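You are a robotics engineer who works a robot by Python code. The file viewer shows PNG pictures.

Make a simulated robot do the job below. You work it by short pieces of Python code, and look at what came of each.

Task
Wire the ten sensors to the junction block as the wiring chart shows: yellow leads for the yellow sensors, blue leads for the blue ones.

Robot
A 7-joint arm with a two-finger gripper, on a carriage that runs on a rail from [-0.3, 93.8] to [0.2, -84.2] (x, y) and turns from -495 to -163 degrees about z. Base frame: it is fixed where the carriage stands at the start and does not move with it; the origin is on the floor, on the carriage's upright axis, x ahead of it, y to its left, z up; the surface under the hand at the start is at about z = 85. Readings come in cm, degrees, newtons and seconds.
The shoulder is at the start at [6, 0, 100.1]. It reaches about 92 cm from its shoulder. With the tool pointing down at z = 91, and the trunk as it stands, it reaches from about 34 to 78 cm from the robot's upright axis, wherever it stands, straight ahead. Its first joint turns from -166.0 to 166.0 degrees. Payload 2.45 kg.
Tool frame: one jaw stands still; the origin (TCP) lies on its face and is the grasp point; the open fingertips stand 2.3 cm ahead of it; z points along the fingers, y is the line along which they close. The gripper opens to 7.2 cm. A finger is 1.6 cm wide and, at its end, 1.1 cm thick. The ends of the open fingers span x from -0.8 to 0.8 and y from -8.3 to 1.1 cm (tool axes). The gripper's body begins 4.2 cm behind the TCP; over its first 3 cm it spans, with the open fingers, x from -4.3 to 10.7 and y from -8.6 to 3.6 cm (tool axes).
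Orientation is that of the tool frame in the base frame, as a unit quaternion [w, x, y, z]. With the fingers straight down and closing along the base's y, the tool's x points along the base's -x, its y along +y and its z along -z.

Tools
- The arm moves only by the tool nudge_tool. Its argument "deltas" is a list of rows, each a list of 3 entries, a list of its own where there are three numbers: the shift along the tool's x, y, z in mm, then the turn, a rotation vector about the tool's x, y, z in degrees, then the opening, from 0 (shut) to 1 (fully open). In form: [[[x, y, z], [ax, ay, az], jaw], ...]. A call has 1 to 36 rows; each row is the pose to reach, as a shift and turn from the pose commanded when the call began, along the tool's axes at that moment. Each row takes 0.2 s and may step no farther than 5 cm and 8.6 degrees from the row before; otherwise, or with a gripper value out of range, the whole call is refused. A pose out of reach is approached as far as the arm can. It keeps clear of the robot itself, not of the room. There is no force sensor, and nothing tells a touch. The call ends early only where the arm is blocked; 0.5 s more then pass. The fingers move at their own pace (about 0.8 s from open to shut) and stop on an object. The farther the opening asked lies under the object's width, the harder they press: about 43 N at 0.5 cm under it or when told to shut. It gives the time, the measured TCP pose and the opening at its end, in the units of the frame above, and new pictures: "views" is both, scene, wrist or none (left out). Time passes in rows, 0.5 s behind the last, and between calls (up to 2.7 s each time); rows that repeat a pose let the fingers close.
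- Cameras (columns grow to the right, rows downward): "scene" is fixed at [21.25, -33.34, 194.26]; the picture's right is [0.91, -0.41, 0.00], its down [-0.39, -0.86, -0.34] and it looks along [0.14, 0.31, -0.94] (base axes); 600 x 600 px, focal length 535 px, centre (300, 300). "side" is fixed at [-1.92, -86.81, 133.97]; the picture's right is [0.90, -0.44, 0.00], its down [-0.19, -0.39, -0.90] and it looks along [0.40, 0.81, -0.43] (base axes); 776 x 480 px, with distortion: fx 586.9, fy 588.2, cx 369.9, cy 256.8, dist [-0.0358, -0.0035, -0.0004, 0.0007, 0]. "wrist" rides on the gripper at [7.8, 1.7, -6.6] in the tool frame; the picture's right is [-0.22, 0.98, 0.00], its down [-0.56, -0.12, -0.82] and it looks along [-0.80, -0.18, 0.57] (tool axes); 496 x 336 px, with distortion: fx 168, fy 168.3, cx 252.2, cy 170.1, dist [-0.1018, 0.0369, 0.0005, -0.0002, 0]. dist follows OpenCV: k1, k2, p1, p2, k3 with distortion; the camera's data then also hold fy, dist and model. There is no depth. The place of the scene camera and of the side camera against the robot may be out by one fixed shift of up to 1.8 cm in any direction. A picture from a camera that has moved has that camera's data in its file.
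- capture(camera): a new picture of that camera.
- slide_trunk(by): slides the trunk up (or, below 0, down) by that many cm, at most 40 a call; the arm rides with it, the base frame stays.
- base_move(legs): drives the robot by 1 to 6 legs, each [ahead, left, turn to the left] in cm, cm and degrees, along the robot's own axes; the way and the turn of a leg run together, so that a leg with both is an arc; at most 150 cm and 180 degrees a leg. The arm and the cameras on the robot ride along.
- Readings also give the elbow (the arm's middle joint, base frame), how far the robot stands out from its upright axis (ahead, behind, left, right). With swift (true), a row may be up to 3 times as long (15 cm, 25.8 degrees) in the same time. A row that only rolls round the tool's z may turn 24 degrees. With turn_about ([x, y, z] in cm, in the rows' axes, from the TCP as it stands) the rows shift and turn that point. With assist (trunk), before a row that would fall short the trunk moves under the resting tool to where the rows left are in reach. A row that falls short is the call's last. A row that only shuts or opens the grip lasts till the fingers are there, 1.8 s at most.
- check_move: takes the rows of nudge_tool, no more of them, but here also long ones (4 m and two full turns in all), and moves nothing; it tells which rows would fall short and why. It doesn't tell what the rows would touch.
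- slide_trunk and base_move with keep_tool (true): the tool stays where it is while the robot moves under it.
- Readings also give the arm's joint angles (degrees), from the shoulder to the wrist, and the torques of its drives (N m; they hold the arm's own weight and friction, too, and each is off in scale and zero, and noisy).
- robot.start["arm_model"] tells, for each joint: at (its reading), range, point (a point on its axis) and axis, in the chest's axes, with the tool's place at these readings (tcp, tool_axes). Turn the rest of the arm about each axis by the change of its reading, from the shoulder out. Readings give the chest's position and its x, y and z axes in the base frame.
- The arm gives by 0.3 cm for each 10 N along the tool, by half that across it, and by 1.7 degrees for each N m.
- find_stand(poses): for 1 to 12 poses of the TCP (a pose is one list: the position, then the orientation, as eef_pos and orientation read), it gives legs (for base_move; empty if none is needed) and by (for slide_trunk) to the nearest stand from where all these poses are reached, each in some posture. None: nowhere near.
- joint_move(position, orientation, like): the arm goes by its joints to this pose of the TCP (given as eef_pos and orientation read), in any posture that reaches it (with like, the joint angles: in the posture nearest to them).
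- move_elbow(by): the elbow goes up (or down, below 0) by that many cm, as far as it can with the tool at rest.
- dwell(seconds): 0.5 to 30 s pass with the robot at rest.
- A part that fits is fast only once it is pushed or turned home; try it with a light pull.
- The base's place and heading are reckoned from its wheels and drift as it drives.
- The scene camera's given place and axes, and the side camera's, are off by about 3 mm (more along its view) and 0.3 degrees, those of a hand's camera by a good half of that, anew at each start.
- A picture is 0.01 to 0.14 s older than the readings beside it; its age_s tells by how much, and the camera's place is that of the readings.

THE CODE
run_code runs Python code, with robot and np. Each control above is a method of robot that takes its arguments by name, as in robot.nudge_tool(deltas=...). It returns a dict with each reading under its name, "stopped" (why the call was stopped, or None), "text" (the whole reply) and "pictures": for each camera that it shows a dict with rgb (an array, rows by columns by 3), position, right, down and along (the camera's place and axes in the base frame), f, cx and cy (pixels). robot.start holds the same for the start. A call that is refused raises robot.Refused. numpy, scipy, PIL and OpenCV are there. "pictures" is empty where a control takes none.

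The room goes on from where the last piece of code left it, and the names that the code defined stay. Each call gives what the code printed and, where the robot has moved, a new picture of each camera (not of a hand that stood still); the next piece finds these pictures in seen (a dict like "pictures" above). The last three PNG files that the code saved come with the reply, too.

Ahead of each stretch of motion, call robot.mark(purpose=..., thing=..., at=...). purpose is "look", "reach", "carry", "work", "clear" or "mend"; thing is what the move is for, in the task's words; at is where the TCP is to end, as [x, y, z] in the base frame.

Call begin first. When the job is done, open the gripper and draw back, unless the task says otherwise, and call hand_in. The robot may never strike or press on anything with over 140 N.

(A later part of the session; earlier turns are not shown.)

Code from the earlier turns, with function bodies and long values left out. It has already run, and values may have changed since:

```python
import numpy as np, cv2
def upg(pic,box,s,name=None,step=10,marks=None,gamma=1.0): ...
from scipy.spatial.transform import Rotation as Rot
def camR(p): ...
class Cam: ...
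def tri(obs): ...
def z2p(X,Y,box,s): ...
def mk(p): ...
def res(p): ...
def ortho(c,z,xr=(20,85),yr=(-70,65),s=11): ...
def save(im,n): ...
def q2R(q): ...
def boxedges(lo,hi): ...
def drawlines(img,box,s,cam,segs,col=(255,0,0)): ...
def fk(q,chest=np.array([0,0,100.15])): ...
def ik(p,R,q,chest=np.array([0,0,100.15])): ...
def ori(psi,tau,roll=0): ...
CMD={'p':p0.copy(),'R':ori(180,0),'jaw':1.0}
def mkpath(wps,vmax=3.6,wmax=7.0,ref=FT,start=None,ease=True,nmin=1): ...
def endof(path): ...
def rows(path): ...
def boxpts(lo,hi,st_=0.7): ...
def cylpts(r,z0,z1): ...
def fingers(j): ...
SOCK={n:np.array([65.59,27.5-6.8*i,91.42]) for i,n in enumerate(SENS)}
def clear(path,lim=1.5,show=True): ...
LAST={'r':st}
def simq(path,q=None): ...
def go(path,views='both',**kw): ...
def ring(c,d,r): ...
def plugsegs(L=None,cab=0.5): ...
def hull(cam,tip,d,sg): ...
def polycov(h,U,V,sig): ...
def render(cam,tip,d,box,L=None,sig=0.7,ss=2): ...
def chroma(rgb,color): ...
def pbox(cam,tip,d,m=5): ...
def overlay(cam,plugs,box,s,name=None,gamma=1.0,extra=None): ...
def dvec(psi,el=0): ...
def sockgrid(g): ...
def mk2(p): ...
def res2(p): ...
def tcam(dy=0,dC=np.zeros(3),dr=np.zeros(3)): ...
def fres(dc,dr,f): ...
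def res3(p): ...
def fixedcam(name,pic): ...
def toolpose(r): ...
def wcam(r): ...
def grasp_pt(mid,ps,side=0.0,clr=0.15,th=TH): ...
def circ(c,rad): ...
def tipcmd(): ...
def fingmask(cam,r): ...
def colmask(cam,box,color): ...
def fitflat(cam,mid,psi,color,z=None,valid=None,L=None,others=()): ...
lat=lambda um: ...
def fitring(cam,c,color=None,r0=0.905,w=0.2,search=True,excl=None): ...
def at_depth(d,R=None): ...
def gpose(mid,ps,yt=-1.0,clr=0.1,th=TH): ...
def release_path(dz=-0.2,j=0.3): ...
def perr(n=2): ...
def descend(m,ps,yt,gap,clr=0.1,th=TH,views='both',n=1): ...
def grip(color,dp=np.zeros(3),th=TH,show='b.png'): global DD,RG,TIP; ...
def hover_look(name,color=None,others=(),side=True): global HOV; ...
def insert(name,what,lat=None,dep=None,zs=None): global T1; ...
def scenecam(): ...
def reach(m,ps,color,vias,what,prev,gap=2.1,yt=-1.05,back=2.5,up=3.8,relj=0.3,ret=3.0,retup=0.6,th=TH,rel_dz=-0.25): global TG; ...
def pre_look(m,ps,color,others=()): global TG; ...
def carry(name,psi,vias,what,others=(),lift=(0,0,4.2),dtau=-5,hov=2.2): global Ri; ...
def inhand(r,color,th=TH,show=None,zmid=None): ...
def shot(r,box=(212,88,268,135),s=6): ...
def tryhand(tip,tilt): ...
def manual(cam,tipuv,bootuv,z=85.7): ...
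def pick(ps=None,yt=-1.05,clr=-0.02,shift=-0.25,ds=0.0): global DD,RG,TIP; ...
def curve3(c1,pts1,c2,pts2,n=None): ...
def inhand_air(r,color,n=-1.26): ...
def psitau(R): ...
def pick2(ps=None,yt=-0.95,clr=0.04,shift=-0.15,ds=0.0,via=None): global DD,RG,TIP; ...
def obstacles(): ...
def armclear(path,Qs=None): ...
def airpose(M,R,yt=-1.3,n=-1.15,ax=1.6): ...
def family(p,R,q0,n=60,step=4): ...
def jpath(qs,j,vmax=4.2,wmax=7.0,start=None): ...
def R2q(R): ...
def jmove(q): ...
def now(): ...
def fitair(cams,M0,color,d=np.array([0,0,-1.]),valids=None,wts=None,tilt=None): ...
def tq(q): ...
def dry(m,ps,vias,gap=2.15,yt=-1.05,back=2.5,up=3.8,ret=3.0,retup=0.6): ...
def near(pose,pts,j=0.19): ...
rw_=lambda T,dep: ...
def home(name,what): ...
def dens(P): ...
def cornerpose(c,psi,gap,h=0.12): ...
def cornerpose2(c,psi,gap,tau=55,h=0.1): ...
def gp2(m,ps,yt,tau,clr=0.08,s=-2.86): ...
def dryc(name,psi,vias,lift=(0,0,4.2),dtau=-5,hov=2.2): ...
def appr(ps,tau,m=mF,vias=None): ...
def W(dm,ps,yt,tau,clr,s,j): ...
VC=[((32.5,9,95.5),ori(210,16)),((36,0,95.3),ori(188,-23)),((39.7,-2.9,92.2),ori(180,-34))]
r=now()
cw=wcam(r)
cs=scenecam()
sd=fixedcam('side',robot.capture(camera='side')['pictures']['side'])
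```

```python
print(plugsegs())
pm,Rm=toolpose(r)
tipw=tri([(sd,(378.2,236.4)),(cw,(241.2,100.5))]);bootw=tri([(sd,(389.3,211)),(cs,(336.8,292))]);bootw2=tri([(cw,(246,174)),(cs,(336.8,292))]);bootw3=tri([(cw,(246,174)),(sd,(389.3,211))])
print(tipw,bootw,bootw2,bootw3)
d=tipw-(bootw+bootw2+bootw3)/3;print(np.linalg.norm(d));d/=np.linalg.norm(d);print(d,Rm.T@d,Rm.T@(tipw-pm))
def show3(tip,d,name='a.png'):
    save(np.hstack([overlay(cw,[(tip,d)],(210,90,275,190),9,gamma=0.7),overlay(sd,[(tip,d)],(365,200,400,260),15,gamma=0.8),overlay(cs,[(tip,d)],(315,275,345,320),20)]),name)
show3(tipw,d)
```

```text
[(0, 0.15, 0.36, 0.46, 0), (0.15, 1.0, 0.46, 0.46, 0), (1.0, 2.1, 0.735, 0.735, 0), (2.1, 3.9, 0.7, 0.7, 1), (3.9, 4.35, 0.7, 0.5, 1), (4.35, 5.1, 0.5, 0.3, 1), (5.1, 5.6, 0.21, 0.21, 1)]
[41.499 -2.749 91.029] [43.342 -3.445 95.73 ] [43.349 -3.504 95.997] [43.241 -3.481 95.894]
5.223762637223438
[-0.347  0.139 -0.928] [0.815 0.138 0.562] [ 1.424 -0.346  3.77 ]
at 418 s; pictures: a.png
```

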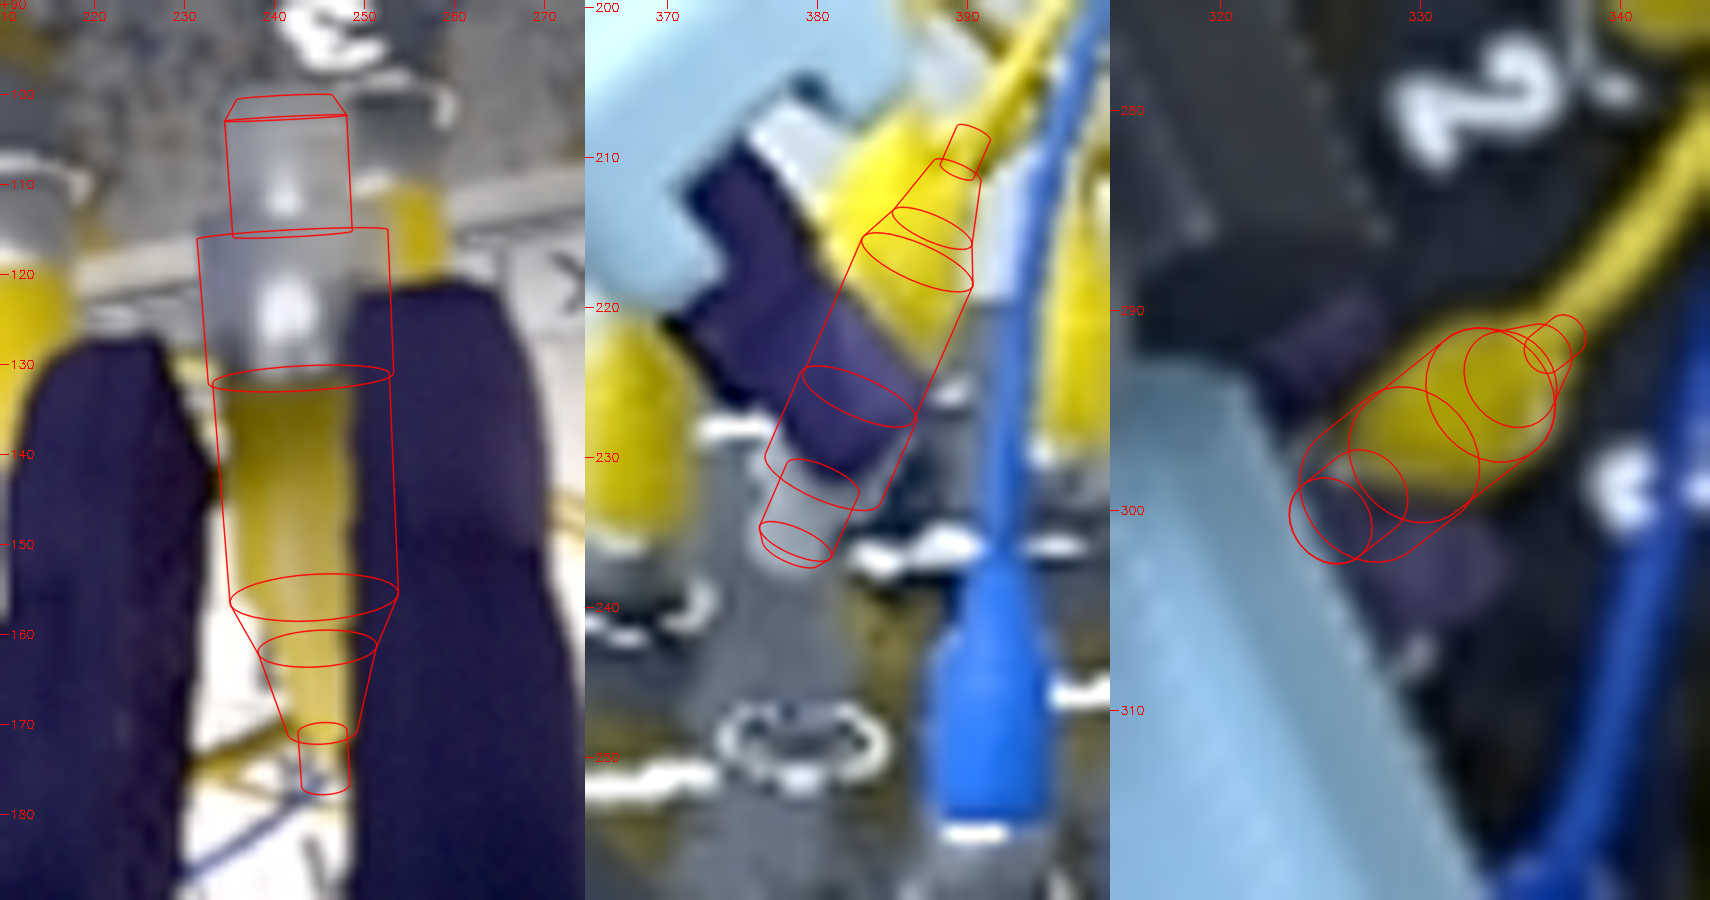

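```python
from scipy.optimize import least_squares
# refine the pose: colour + silhouette cues
def nrm(v): return v/np.linalg.norm(v)
def resid(x):
    tip=x[:3];d=nrm(np.array([x[3],x[4],-1.]));o=[]
    def cen(cam,s): return cam.proj(tip-d*s)
    o+=list((cen(sd,0.1)-np.array([378.0,236.0]))*1.0)
    o+=list((cen(sd,5.1)-np.array([389.4,210.8]))*0.6)
    o+=[(cen(cw,0.5)[0]-241.3)*0.8,(cen(cw,0.0)[1]-99.0)*0.4,(cen(cw,2.1)[1]-131.3)*0.6,(cen(cw,1.1)[0]-242.2)*0.8,(cen(cw,3.0)[0]-244.6)*0.6,(cen(cw,5.0)[0]-247.5)*0.5]
    o+=list((cen(cs,5.1)-np.array([336.6,291.8]))*0.7)+list((cen(cs,3.4)-np.array([332.3,294.3]))*0.7)
    tl=Rm.T@(tip-d*2.6-pm);o+=[(tl[1]+0.645)*10]
    return np.array(o)
s=least_squares(resid,np.r_[tipw,-0.37,0.1]);tipw=s.x[:3];dw=nrm(np.array([s.x[3],s.x[4],-1.]));print(s.fun.round(1));print(tipw,dw,'tool',Rm.T@(tipw-pm),Rm.T@dw,'pinch',Rm.T@(tipw-2.6*dw-pm))
show3(tipw,dw)
TIPn=Rm.T@(tipw-pm);DDn=Rm.T@dw;S=HOV['8'].copy()
for lean in (40,43,46,50,55):
    for psi in (179,190):
        R_=ori(psi,-lean);a=mkpath([(S+np.array([0,0,1.0]),R_,0),(S-np.array([0,0,1.5]),R_,0)],ref=TIPn)
        print(lean,psi,simq(a)[-1].round(0),clear(a,1.5,False),robot.check_move(deltas=rows(a))['text'][:330])
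```

```text
[-0.  -0.   0.1  0.1 -0.   0.3 -0.2 -0.   0.1 -0.1 -0.2 -0.3  0.1  0.3  0.1]
[41.398 -2.762 91.031] [-0.389  0.109 -0.915] tool [ 1.506 -0.36   3.711] [0.842 0.108 0.528] pinch [-0.684 -0.64   2.338]
40 179 [111.  19. 118. 146. -93.  21.  78.] {('fing', 'block'): (0.03, 2), ('fing', 'plug_9'): (1.23, 2)} every row is in reach
40 190 [105.  27. 112. 145. -87.  22.  59.] {('fing', 'plug_9'): (1.04, 3), ('fing', 'block'): (0.03, 4)} every row is in reach
43 179 [ 112.   19.  118.  148. -107.   22.   92.] {('fing', 'block'): (0.01, 3), ('fing', 'plug_9'): (1.23, 2)} would fall short: row 4 (row 4: joint 4 at its end (1 is at the shoulder); short by 1.1 cm and 0.0 degrees; the last pose is in reach with the trunk moved by -5.0 cm; with assist the robot looks for a place from which the rows are in reach)
43 190 [ 108.   26.  113.  147. -100.   18.   73.] {('fing', 'plug_9'): (1.05, 4), ('fing', 'block'): (0.01, 4)} would fall short: row 5 (row 5: joint 4 at its end (1 is at the shoulder); short by 0.4 cm and 0.0 degrees; the last pose is in reach with the trunk moved by -5.0 cm; with assist the robot looks for a place from which the rows are in reach)
46 179 [ 109.   21.  117.  150. -119.   26.  101.] {('fing', 'block'): (-0.01, 3), ('fing', 'plug_9'): (1.25, 3)} would fall short: row 3, 4 (row 3: joint 4 at its end (1 is at the shoulder); short by 1.1 cm and 1.0 degrees; the last pose is in reach with the trunk moved by -5.0 cm; with assist the robot looks for a place from which the rows are in reach)
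46 190 [ 106.   29.  113.  149. -114.   22.   84.] {('fing', 'plug_9'): (1.05, 4), ('fing', 'block'): (-0.01, 4)} would fall short: row 4, 5 (row 4: joint 4 at its end (1 is at the shoulder); short by 0.9 cm and 1.0 degrees; the last pose is in reach with the trunk moved by -5.0 cm; with assist the robot looks for a place from which the rows are in reach)
50 179 [ 106.   24.  116.  153. -131.   33.  109.] {('fing', 'block'): (-0.05, 4), ('fing', 'plug_9'): (1.32, 3)} would fall short: row 4, 5 (row 4: joint 4 at its end (1 is at the shoulder); short by 2.4 cm and 3.0 degrees; the last pose is in reach with the trunk moved by -5.0 cm; with assist the robot looks for a place from which the rows are in reach)
50 190 [ 103.   34.  112.  152. -127.   29.   91.] {('fing', 'plug_9'): (1.05, 5), ('fing', 'block'): (-0.05, 5)} would fall short: row 5, 6 (row 5: joint 4 at its end (1 is at the shoulder); short by 2.4 cm and 3.0 degrees; the last pose is in reach with the trunk moved by -5.0 cm; with assist the robot looks for a place from which the rows are in reach)
55 179 [ 101.   27.  113.  156. -143.   42.  114.] {('cam', 'table'): (0.5, 5), ('fing', 'block'): (-0.11, 5), ('fing', 'plug_9'): (1.49, 5)} would fall short: row 4, 5, 6 (row 4: joint 4 at its end (1 is at the shoulder); short by 0.9 cm and 6.0 degrees; the last pose is in reach with the trunk moved by -10.0 cm; with assist the robot looks for a place from which the rows are in reach)
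55 190 [ 100.   39.  111.  155. -139.   37.   97.] {('fing', 'plug_9'): (1.05, 5), ('fing', 'block'): (-0.11, 5), ('cam', 'table'): (0.5, 5)} would fall short: row 4, 5, 6 (row 4: joint 4 at its end (1 is at the shoulder); short by 0.8 cm and 6.0 degrees; the last pose is in reach with the trunk moved by -10.0 cm; with assist the robot looks for a place from which the rows are in reach)
at 418 s; pictures: scene, wrist, side, a.png
```

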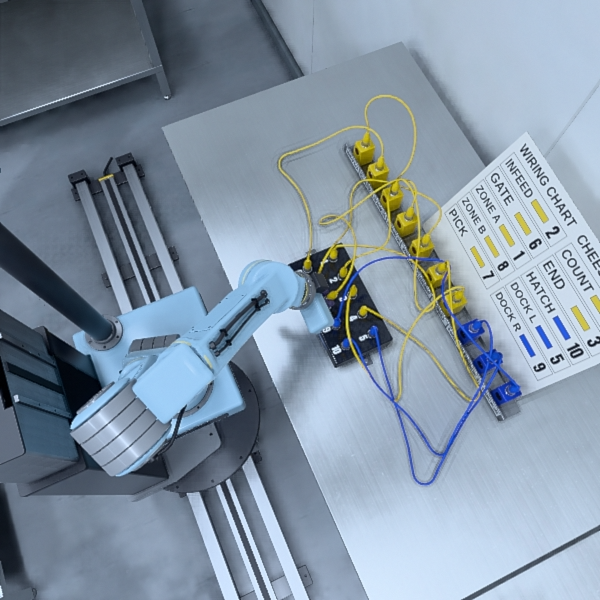

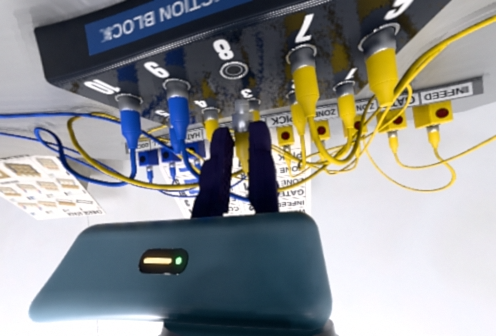

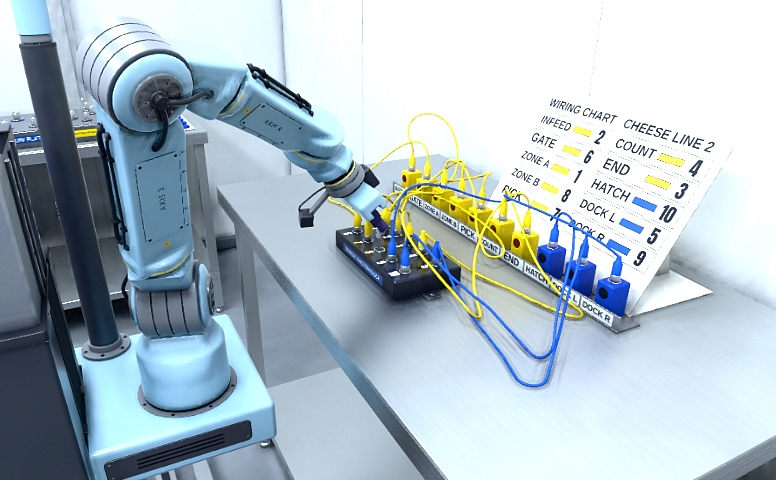

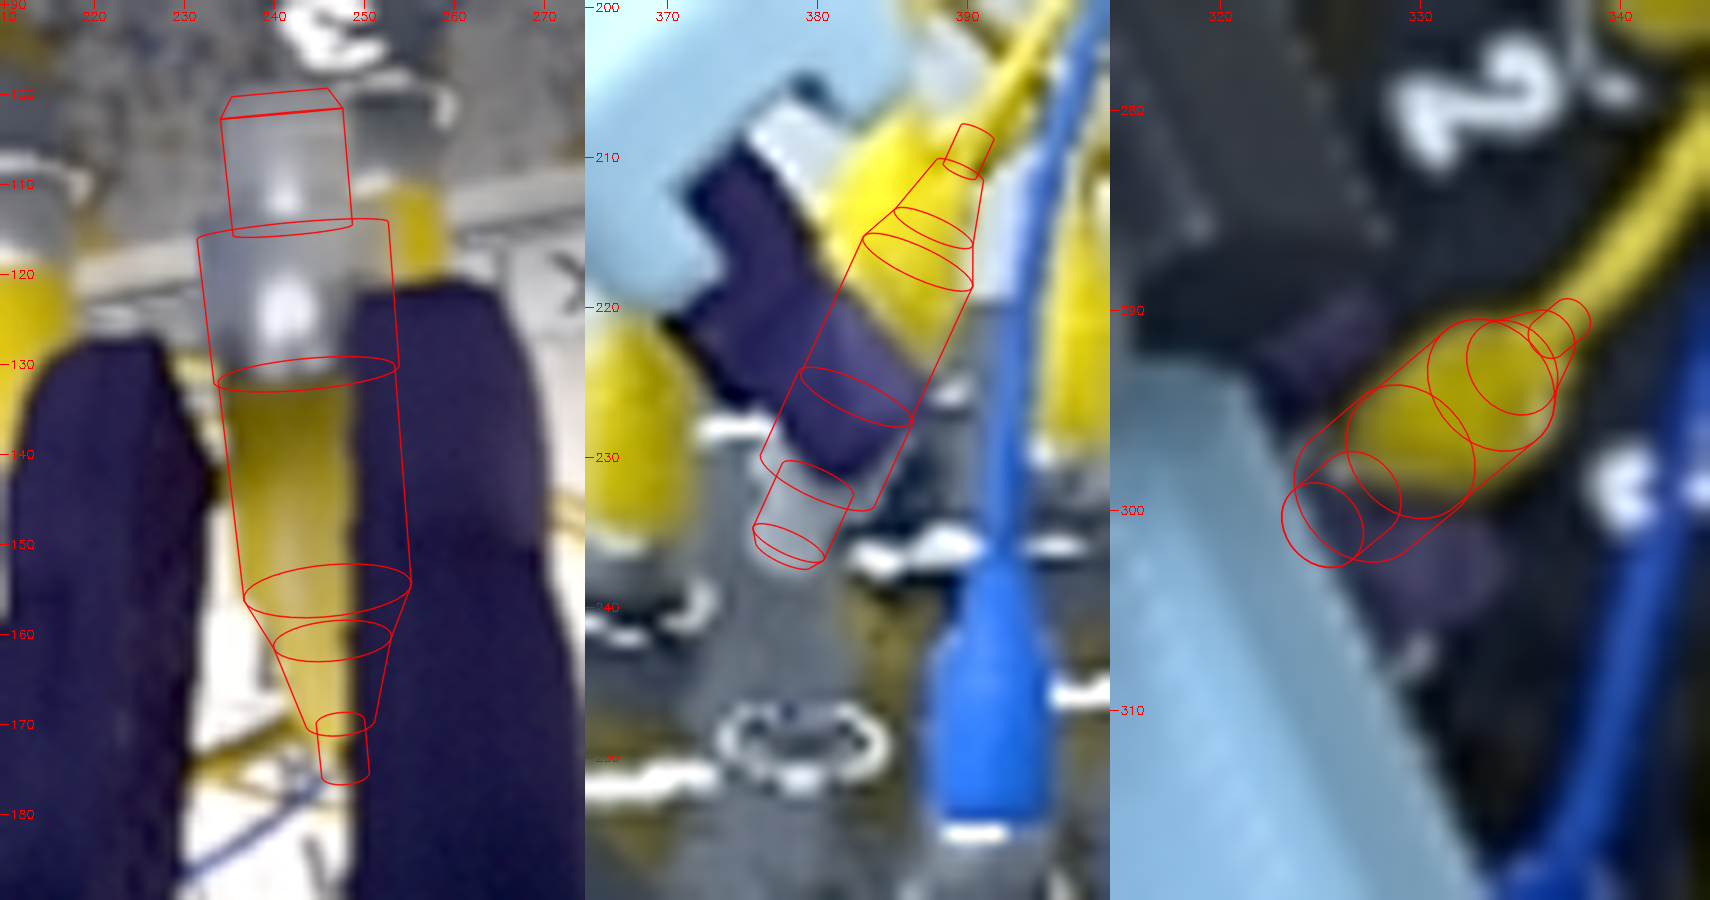

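```python
def Rfor(lean,psi=180,roll=5.0):
    R_=ori(psi,-lean);ax=dvec(psi)
    c=[Rot.from_rotvec(ax*np.radians(s_*roll)).as_matrix()@R_ for s_ in (1,-1)]
    return min(c,key=lambda R:abs((R@DDn)@R_[:,1]))
ch0=np.array(LAST['r']['chest position']);print(ch0)
for dz in (-5,-7,-9):
    for lean in (50,53):
        R_=Rfor(lean);chn=ch0+np.array([0,0,dz]);q=np.array(LAST['r']['joint angles'])
        for k in range(1,8): q=ik(CMD['p'],CMD['R'],q,ch0+np.array([0,0,dz*k/7]))
        a=mkpath([(S+np.array([0,0,1.0]),R_,0),(S-np.array([0,0,1.7]),R_,0)],ref=TIPn,wmax=3)
        for p,R,j in a: q=ik(p,R,q,chn)
        print(dz,lean,(R_@DDn).round(2),q.round(0),clear([(S-np.array([0,0,1.0])-R_@TIPn,R_,0.18)],2.5,False))
```

```text
[-0.1  -0.11 86.22]
-5 50 [-0.14  0.02 -0.99] [ 118.   26.  132.  147. -106.   33.   82.] {('cam', 'table'): (2.15, 0), ('fing', 'block'): (0.32, 0), ('fing', 'plug_9'): (1.63, 0), ('fing', 'plug_7'): (1.59, 0)}
-5 53 [-0.09  0.02 -1.  ] [ 117.   26.  131.  149. -115.   34.   90.] {('cam', 'table'): (1.39, 0), ('fing', 'block'): (0.28, 0), ('fing', 'plug_9'): (1.69, 0), ('fing', 'plug_7'): (1.66, 0)}
-7 50 [-0.14  0.02 -0.99] [118.  28. 135. 145. -97.  36.  71.] {('cam', 'table'): (2.15, 0), ('fing', 'block'): (0.32, 0), ('fing', 'plug_9'): (1.63, 0), ('fing', 'plug_7'): (1.59, 0)}
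-7 53 [-0.09  0.02 -1.  ] [ 119.   28.  135.  147. -106.   35.   80.] {('cam', 'table'): (1.39, 0), ('fing', 'block'): (0.28, 0), ('fing', 'plug_9'): (1.69, 0), ('fing', 'plug_7'): (1.66, 0)}
-9 50 [-0.14  0.02 -0.99] [118.  30. 137. 142. -91.  39.  63.] {('cam', 'table'): (2.15, 0), ('fing', 'block'): (0.32, 0), ('fing', 'plug_9'): (1.63, 0), ('fing', 'plug_7'): (1.59, 0)}
-9 53 [-0.09  0.02 -1.  ] [120.  30. 138. 144. -98.  38.  71.] {('cam', 'table'): (1.39, 0), ('fing', 'block'): (0.28, 0), ('fing', 'plug_9'): (1.69, 0), ('fing', 'plug_7'): (1.66, 0)}
at 418 s; pictures: none, as the robot has not moved
```

```python
R50=Rfor(50);T0=S+np.array([0,0,1.0])
robot.mark(purpose='mend',thing='yellow lead of ZONE B: plug pivoted in the grip, lean the hand to set it upright over port 8',at=[float(v) for v in T0-R50@TIPn])
r=robot.slide_trunk(by=-8,keep_tool=True);print(r['stopped'],r['eef_pos'],r['joint angles'],r['finger_gap'],r['chest position'])
LAST['r']=r;ch=np.array(r['chest position']);pm,Rm=toolpose(r);print('off',pm-CMD['p'],np.degrees(Rot.from_matrix(Rm@CMD['R'].T).as_rotvec()))
assert not r['stopped'] and np.linalg.norm(pm-CMD['p'])<0.6
e=(pm-CMD['p'])
a=mkpath([(T0-e,R50,0)],ref=TIPn,wmax=4.0,vmax=1.0);clear(a);t=robot.check_move(deltas=rows(a))['text'];print(t);assert 'every row' in t
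r=go(a)
cw=wcam(r);cs=scenecam();sd=fixedcam('side',robot.capture(camera='side')['pictures']['side']);pm,Rm=toolpose(r)
def show3(tip,d,name='a.png',S_=None):
    u=sd.proj(tip).astype(int);v=cs.proj(tip).astype(int);ex=[circ(S,0.9),circ(S,0.5)]
    save(np.hstack([overlay(cw,[(tip,d)],(210,70,275,170),9,gamma=0.7,extra=ex),overlay(sd,[(tip,d)],(u[0]-17,u[1]-40,u[0]+18,u[1]+20),15,gamma=0.8,extra=ex),overlay(cs,[(tip,d)],(v[0]-12,v[1]-28,v[0]+18,v[1]+17),20,extra=ex)]),name)
show3(pm+Rm@TIPn,Rm@DDn);print(pm+Rm@TIPn-S)
```

```text
None [40.62, -2.41, 95.04] [108.3, 32.2, 132.3, 127.4, -65.1, 58.3, 31.9] 1.29 [0.04, -0.06, 78.15]
off [ 0.057 -0.032  0.09 ] [ 0.166 -0.024  0.092]
rows 6 near: {}
every row is in reach
t 421.2 pos [39.61 -2.36 93.2 ] err [-0.111  0.019  0.096] rot [-0.13 -0.   -0.12] gap 1.29 q [118.4, 31.6, 139.2, 139.9, -86.8, 42.3, 57.4] tq [0.29, -2.63, 2.27, -7.46, -0.67, -0.71, 0.3] chest 78.15 
[-0.124  0.042  0.935]
at 421 s; pictures: scene, wrist, side, a.png
```

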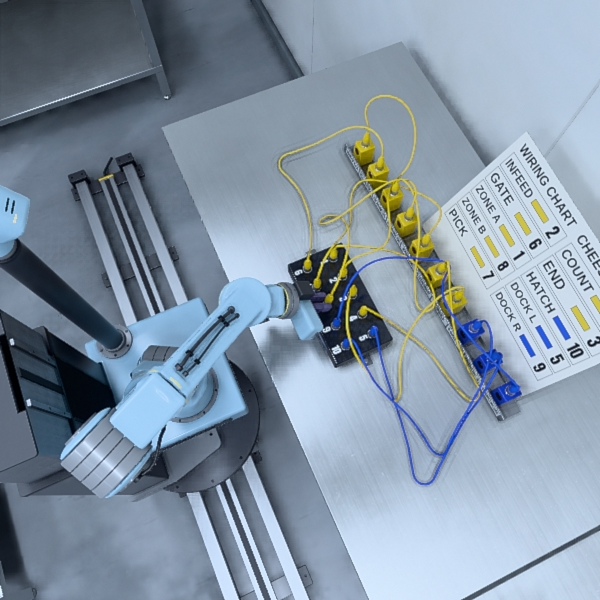

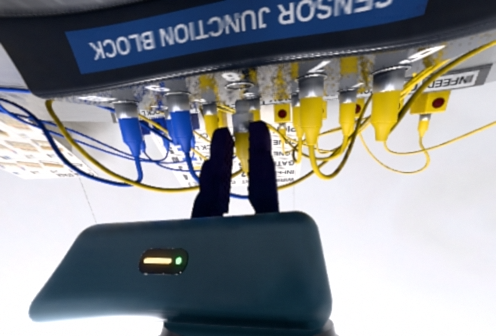

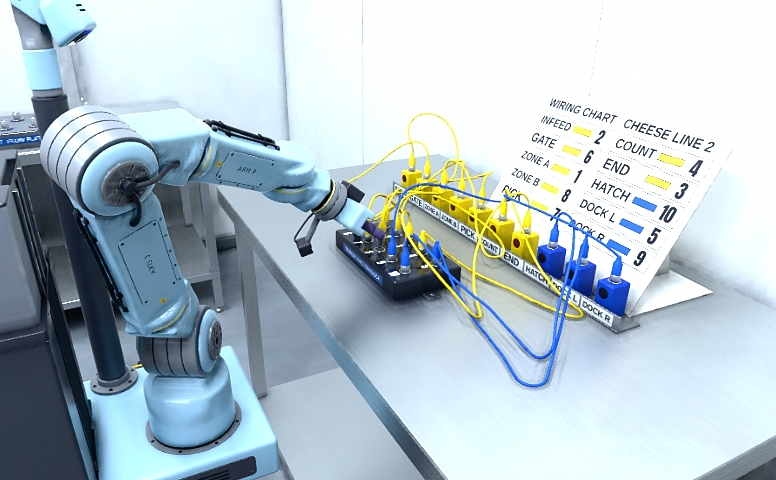

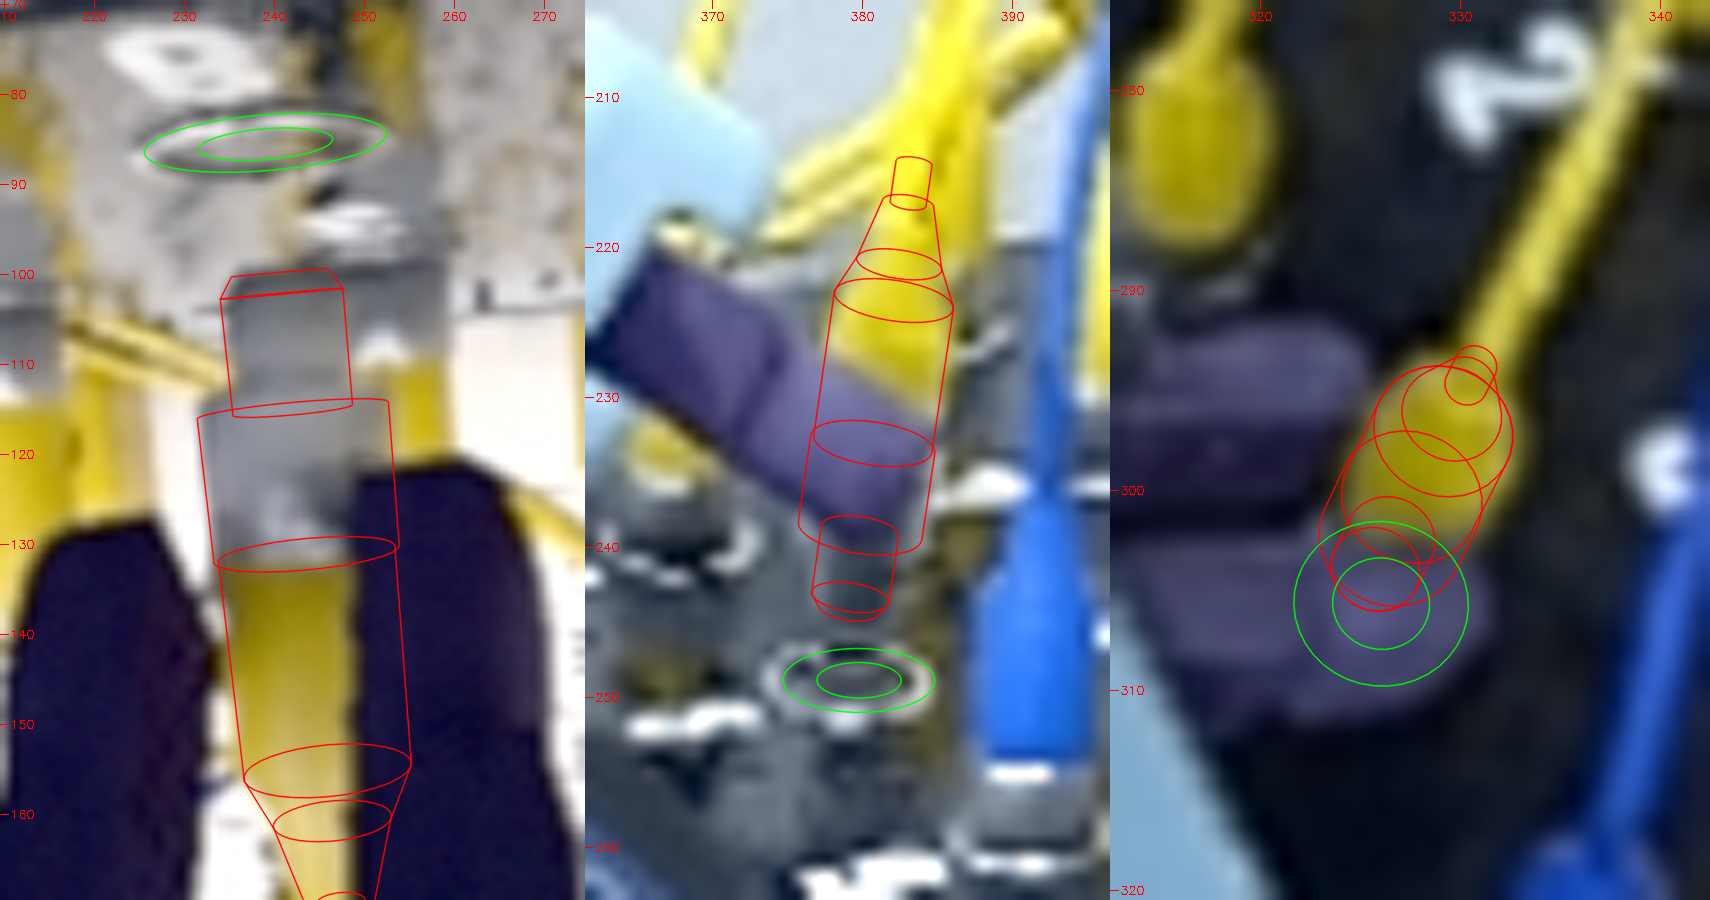

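```python
im=upg(sd.rgb,(368,232,392,256),30,gamma=0.6);im2=upg(cw.rgb,(220,78,260,118),18,gamma=0.8)
save(np.hstack([im,im2]),'a.png')
g_=sd.rgb.astype(float).mean(2)
np.set_printoptions(linewidth=200)
print(np.arange(372,388));
for v in range(238,254): print(v,g_[v,372:388].round().astype(int))
tip=pm+Rm@TIPn
print(sd.proj(tip),sd.proj(tip-0.4*Rm@DDn),sd.proj(np.r_[tip[:2],S[2]]),sd.proj(S));print(cw.proj(tip),cw.proj(np.r_[tip[:2],S[2]]),cw.proj(S))
```

```text
[372 373 374 375 376 377 378 379 380 381 382 383 384 385 386 387]
238 [115  90  80  90 103  50  40  57  57  48  50  79 120  81  52  51]
239 [158 133  70  83 129  96  54  34  39  41  49  84 115  45  57  63]
240 [174 135  66  78 100 101  77  46  44  47  65  93 112  57  69  72]
241 [165  80  71  77  83 102  72  55  50  47  63  84  47  29  58  67]
242 [ 59  73  80  80  74 108  68  53  42  36  38  58  57  47  45  65]
243 [ 63  76  80  79  76 102  69  51  43  41  68  90  67  40  23  58]
244 [66 79 78 77 77 93 62 44 41 40 71 69 53 37 32 62]
245 [72 85 83 80 75 75 67 56 48 58 74 57 51 46 48 62]
246 [76 88 82 80 74 74 72 79 77 76 71 59 62 63 61 70]
247 [ 87  82  80 139 122 141  30  19  21  67 139  99  57  55  53  67]
248 [ 73  88 149  91  34  75  72  87  87  68  53 105 152  51  52  85]
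249 [ 51  92 181  95  92  71  60  58  57  54  75  47 179  79  55  87]
250 [ 99  76 127 144 123  94  74  77  78  81 103 142 181  72  59  83]
251 [255 180  72 125 130 123 177 212 167 103 138 148  99  53  59  79]
252 [155 142  89  82  74  57 139 167 113  44  51  46  54  54  54  79]
253 [64 85 92 97 96 67 45 40 41 41 49 50 51 52 58 93]
[379.075 244.098] [379.381 242.016] [379.047 248.893] [379.774 248.85 ]
[240.556  99.79 ] [239.237  85.133] [239.028  85.601]
at 421 s; pictures: a.png
```

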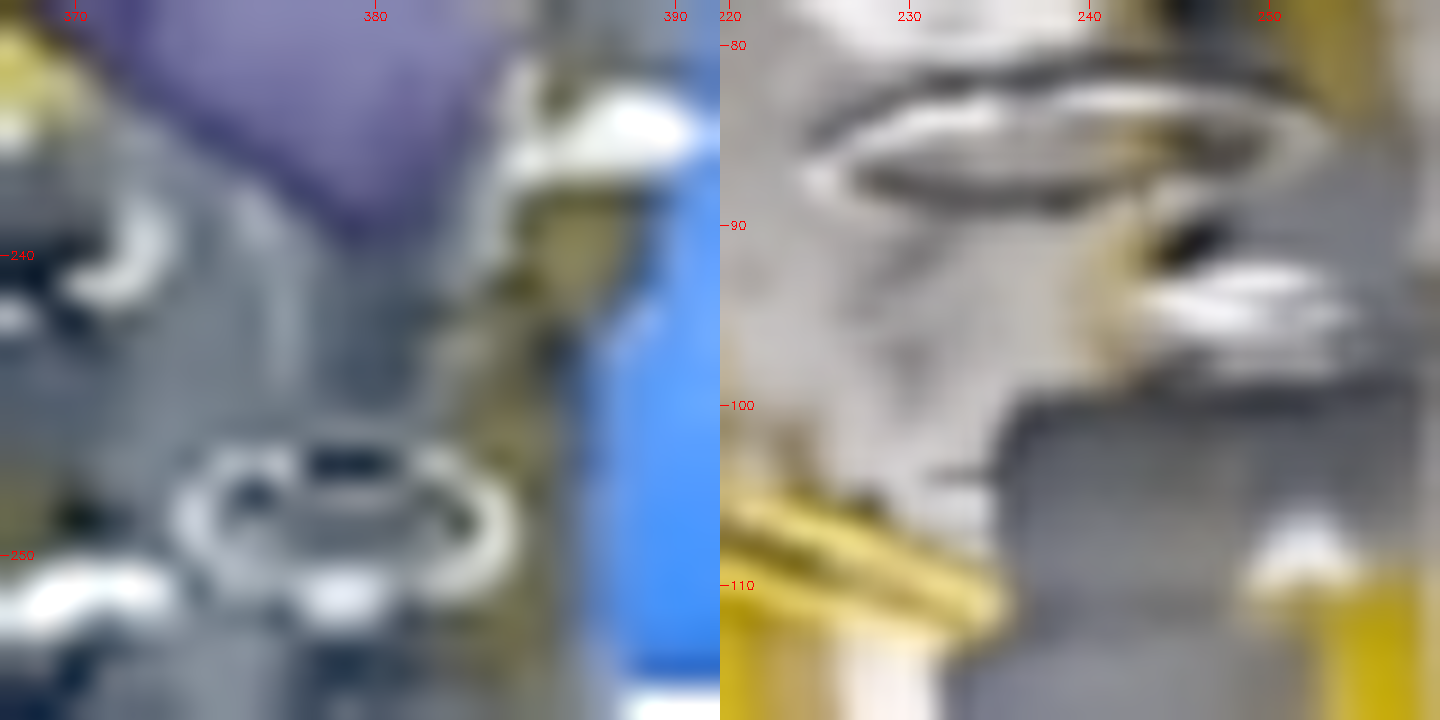

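```python
TIP,DD=TIPn.copy(),DDn.copy();R_=CMD['R']
T1=tipcmd()+np.array([-0.02,-0.06,S[2]-tip[2]])
robot.mark(purpose='carry',thing='yellow lead of ZONE B into port 8',at=[float(v) for v in at_depth(0.55,R_)[0]])
r=go([at_depth(x,R_) for x in (-0.5,0.05,0.55)],views='wrist')
pm,Rm=toolpose(r);print('tip-S',pm+Rm@TIP-S)
cw=wcam(r);cs=scenecam();sd=fixedcam('side',robot.capture(camera='side')['pictures']['side'])
show3(pm+Rm@TIP,Rm@DD);save(np.hstack([upg(sd.rgb,(368,232,392,256),30,gamma=0.6),upg(cw.rgb,(220,90,260,130),18,gamma=0.8)]),'b.png')
```

```text
t 422.1 pos [39.63 -2.28 91.81] err [-0.071  0.159  0.191] rot [-0.18 -0.46  0.01] gap 1.29 q [118.4, 30.8, 137.9, 142.0, -90.9, 40.0, 62.6] tq [0.67, -3.87, 0.85, -4.23, -0.02, -0.14, 0.24] chest 78.17 
tip-S [-0.215  0.057 -0.4  ]
at 422 s; pictures: scene, wrist, side, a.png, b.png
```

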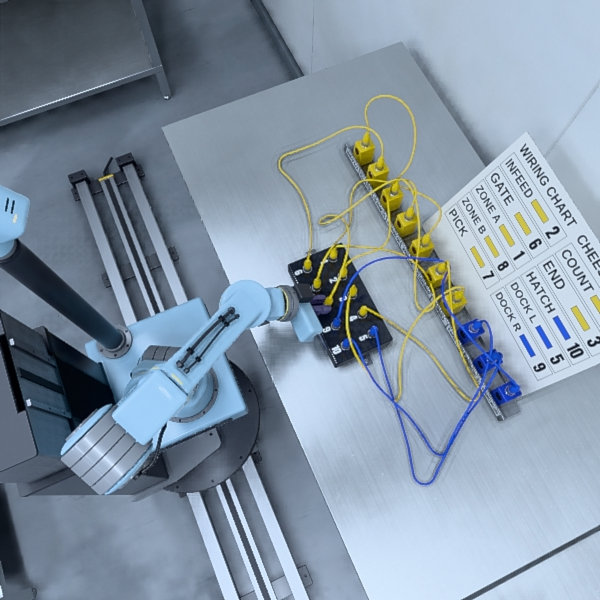

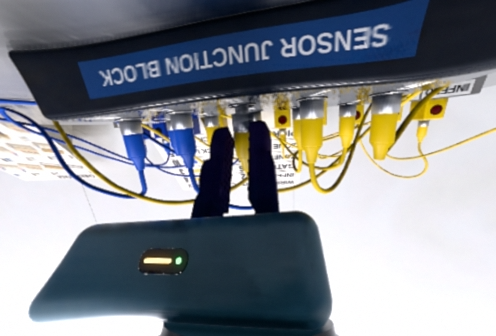

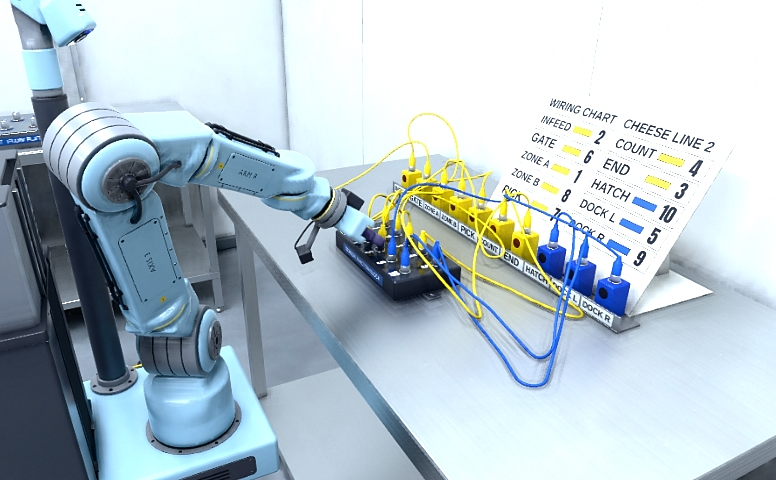

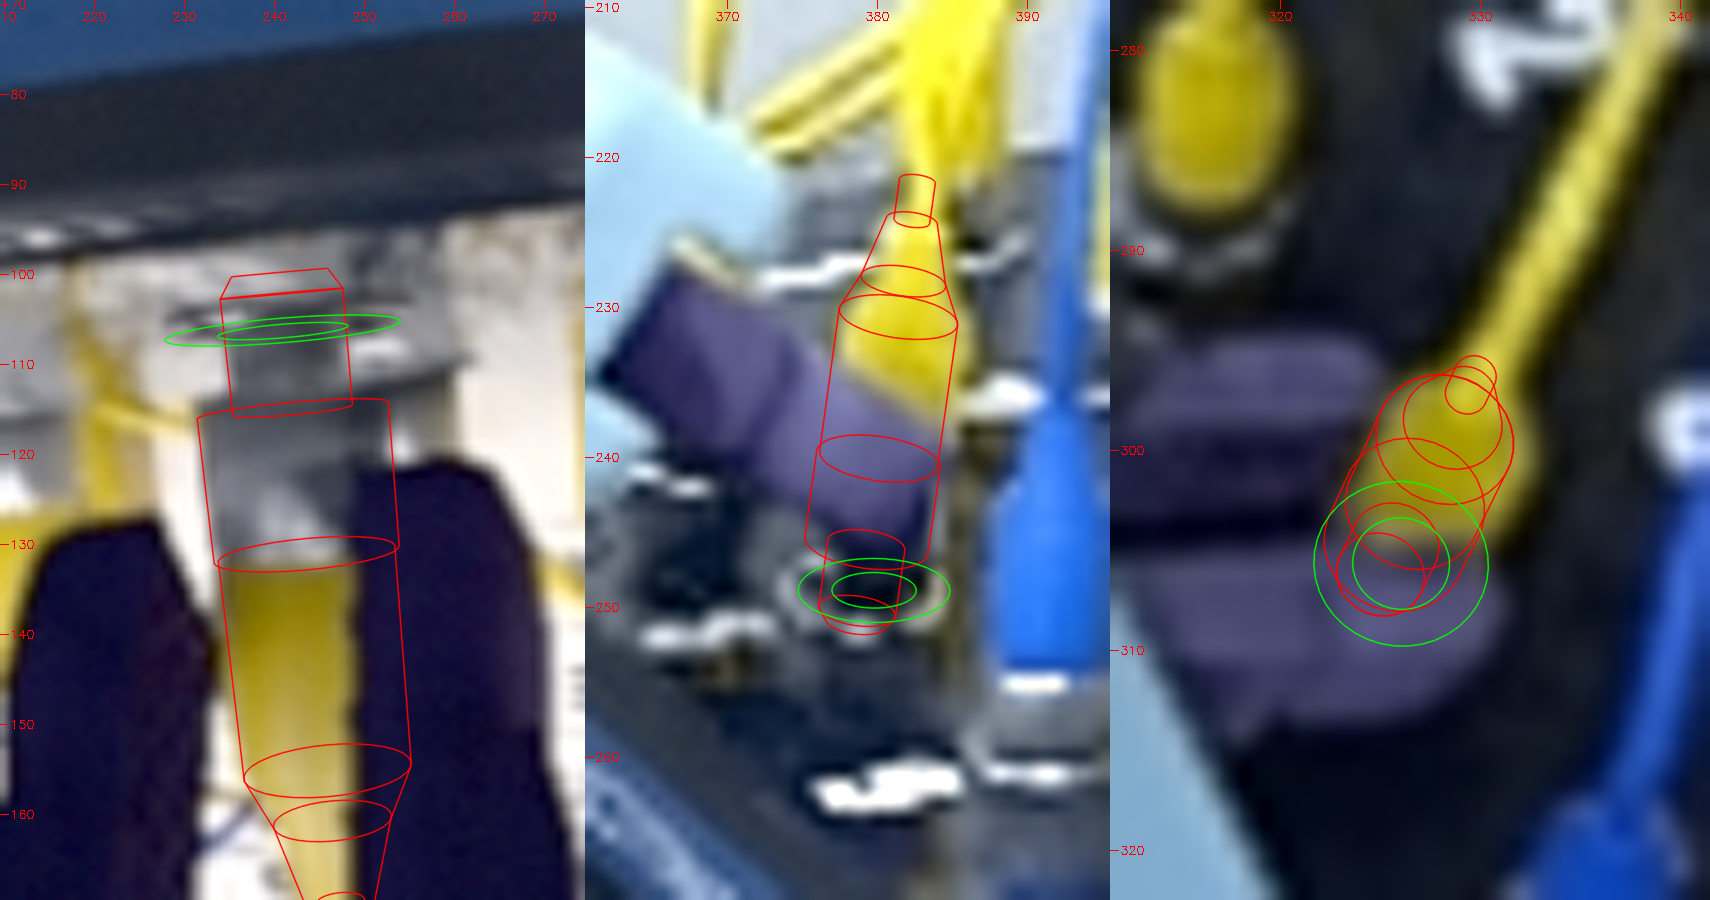

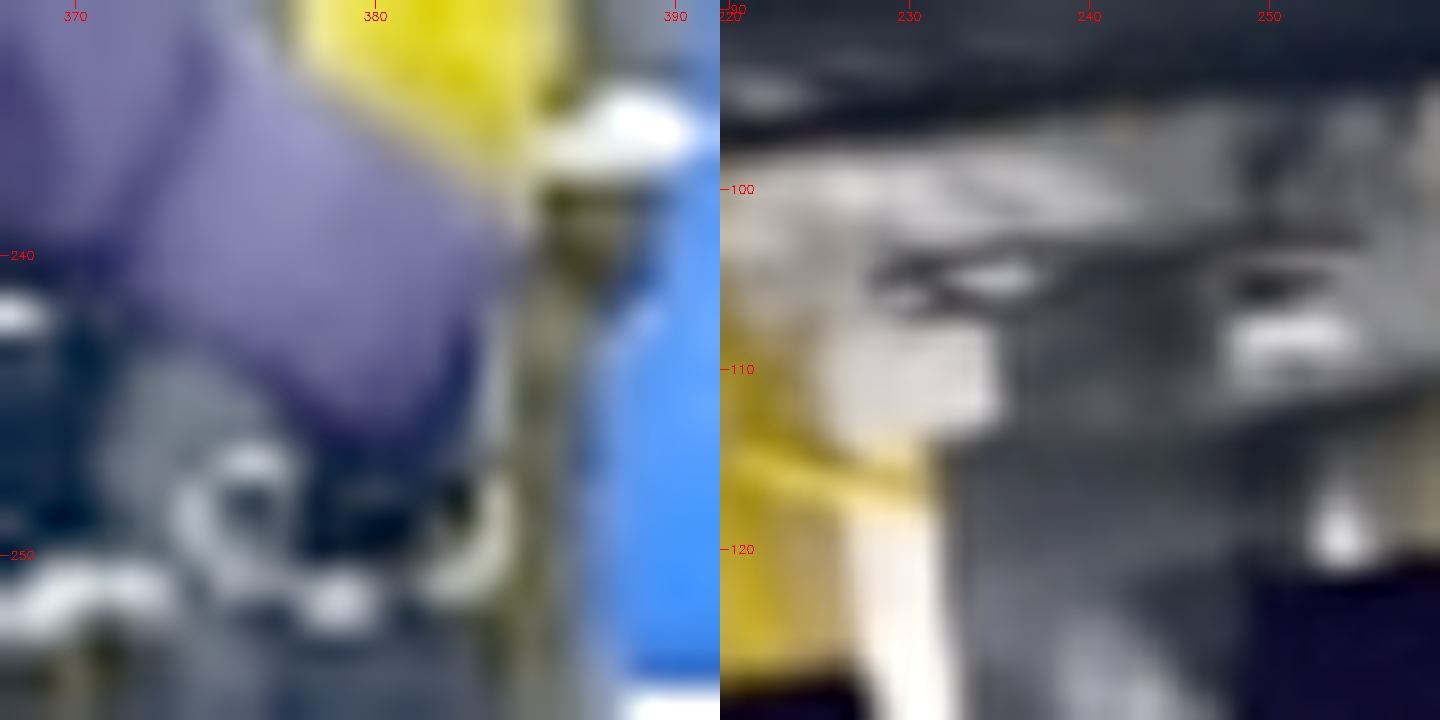

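```python
def ad(x,dx): 
    p,R,j=at_depth(x,R_);return (p+np.array([dx,0,0]),R,j)
robot.mark(purpose='work',thing='yellow lead of ZONE B in port 8, push home and try with a light pull',at=[float(v) for v in ad(1.0,-0.2)[0]])
r=go([ad(0.8,-0.12),ad(1.15,-0.2),ad(1.5,-0.22),ad(1.7,-0.22),ad(1.7,-0.22)],views='wrist')
pm,Rm=toolpose(r);print('tip-S',pm+Rm@TIP-S)
cw=wcam(r);cs=scenecam();sd=fixedcam('side',robot.capture(camera='side')['pictures']['side'])
show3(pm+Rm@TIP,Rm@DD);save(np.hstack([upg(sd.rgb,(360,220,400,260),18,gamma=0.6),upg(cw.rgb,(160,95,340,155),12,gamma=0.8)[:, :2160]]),'b.png')
```

```text
t 423.4 pos [39.47 -2.23 91.26] err [-0.011  0.209  0.791] rot [-0.12 -1.48  0.2 ] gap 1.29 q [119.4, 30.3, 138.1, 143.6, -94.3, 38.3, 67.0] tq [0.5, -6.19, -2.82, 2.55, 1.23, 0.57, 0.28] chest 78.11 
tip-S [-0.217  0.159 -0.868]
at 423 s; pictures: scene, wrist, side, a.png
```

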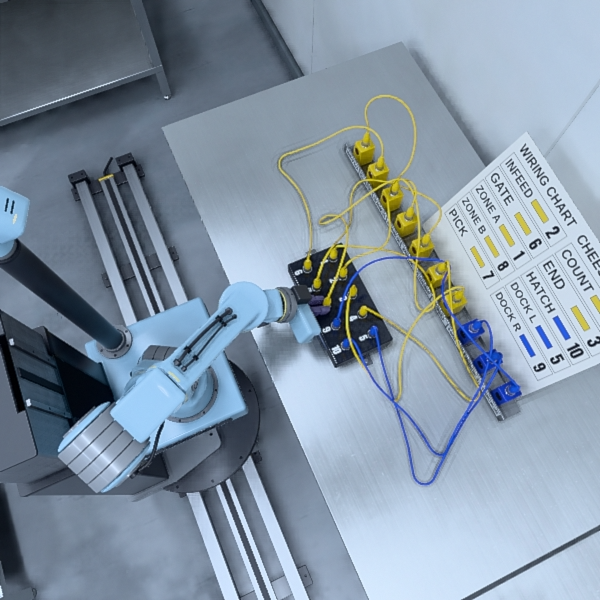

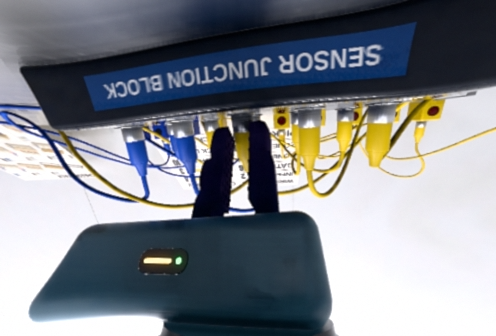

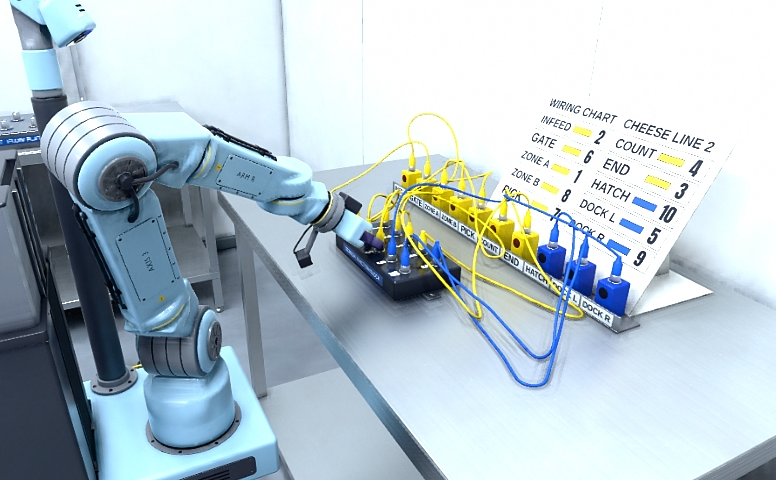

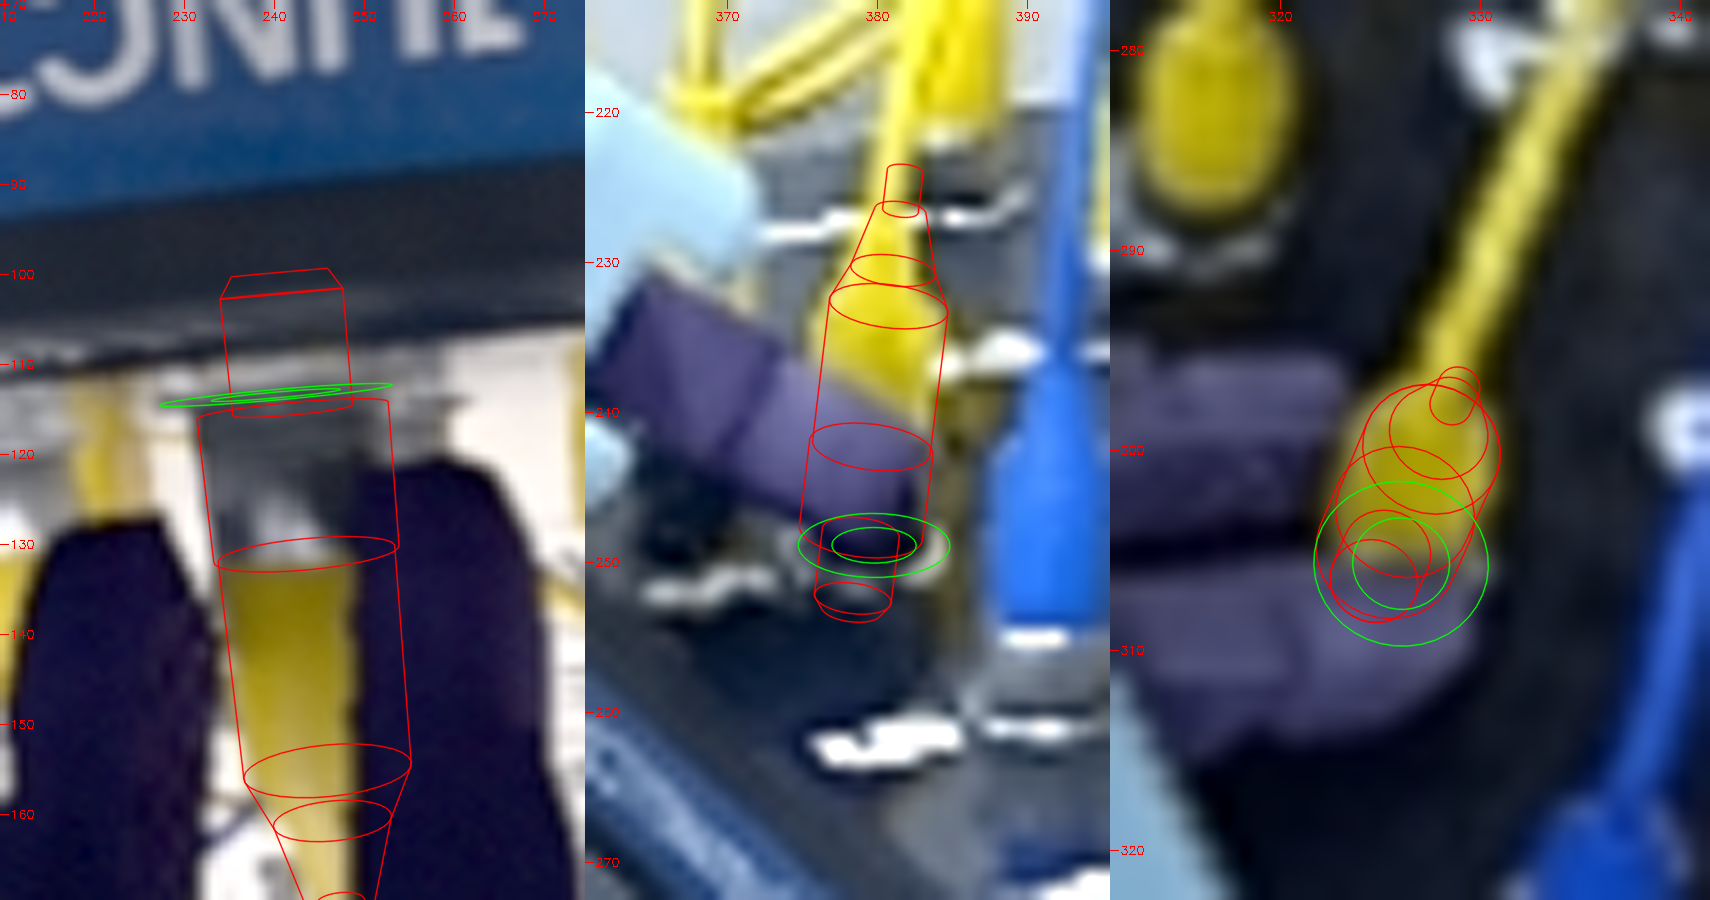

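```python
r=go([ad(1.2,-0.2),ad(0.66,-0.18)],views='wrist')
pm,Rm=toolpose(r);print('tip-S',pm+Rm@TIP-S)
cw=wcam(r);cs=scenecam();sd=fixedcam('side',robot.capture(camera='side')['pictures']['side'])
dn=np.array([0,0,-1.])
pl=[(SOCK[n]+np.array([-0.06,0,-1.0]),dn) for n in ('6','7','8','9','10')]
save(overlay(cw,pl,(110,90,410,180),6,gamma=0.8),'a.png');save(upg(cw.rgb,(160,95,340,155),10,gamma=0.8),'b.png')
```

```text
t 424.2 pos [39.45 -2.38 91.31] err [-0.071  0.059 -0.199] rot [0.24 0.16 0.17] gap 1.23 q [118.6, 30.7, 137.8, 142.5, -90.1, 39.4, 62.5] tq [0.88, -1.58, 1.33, -10.66, -1.38, -0.22, 0.11] chest 78.1 
tip-S [-0.363  0.035 -0.821]
at 424 s; pictures: scene, wrist, side, a.png, b.png
```

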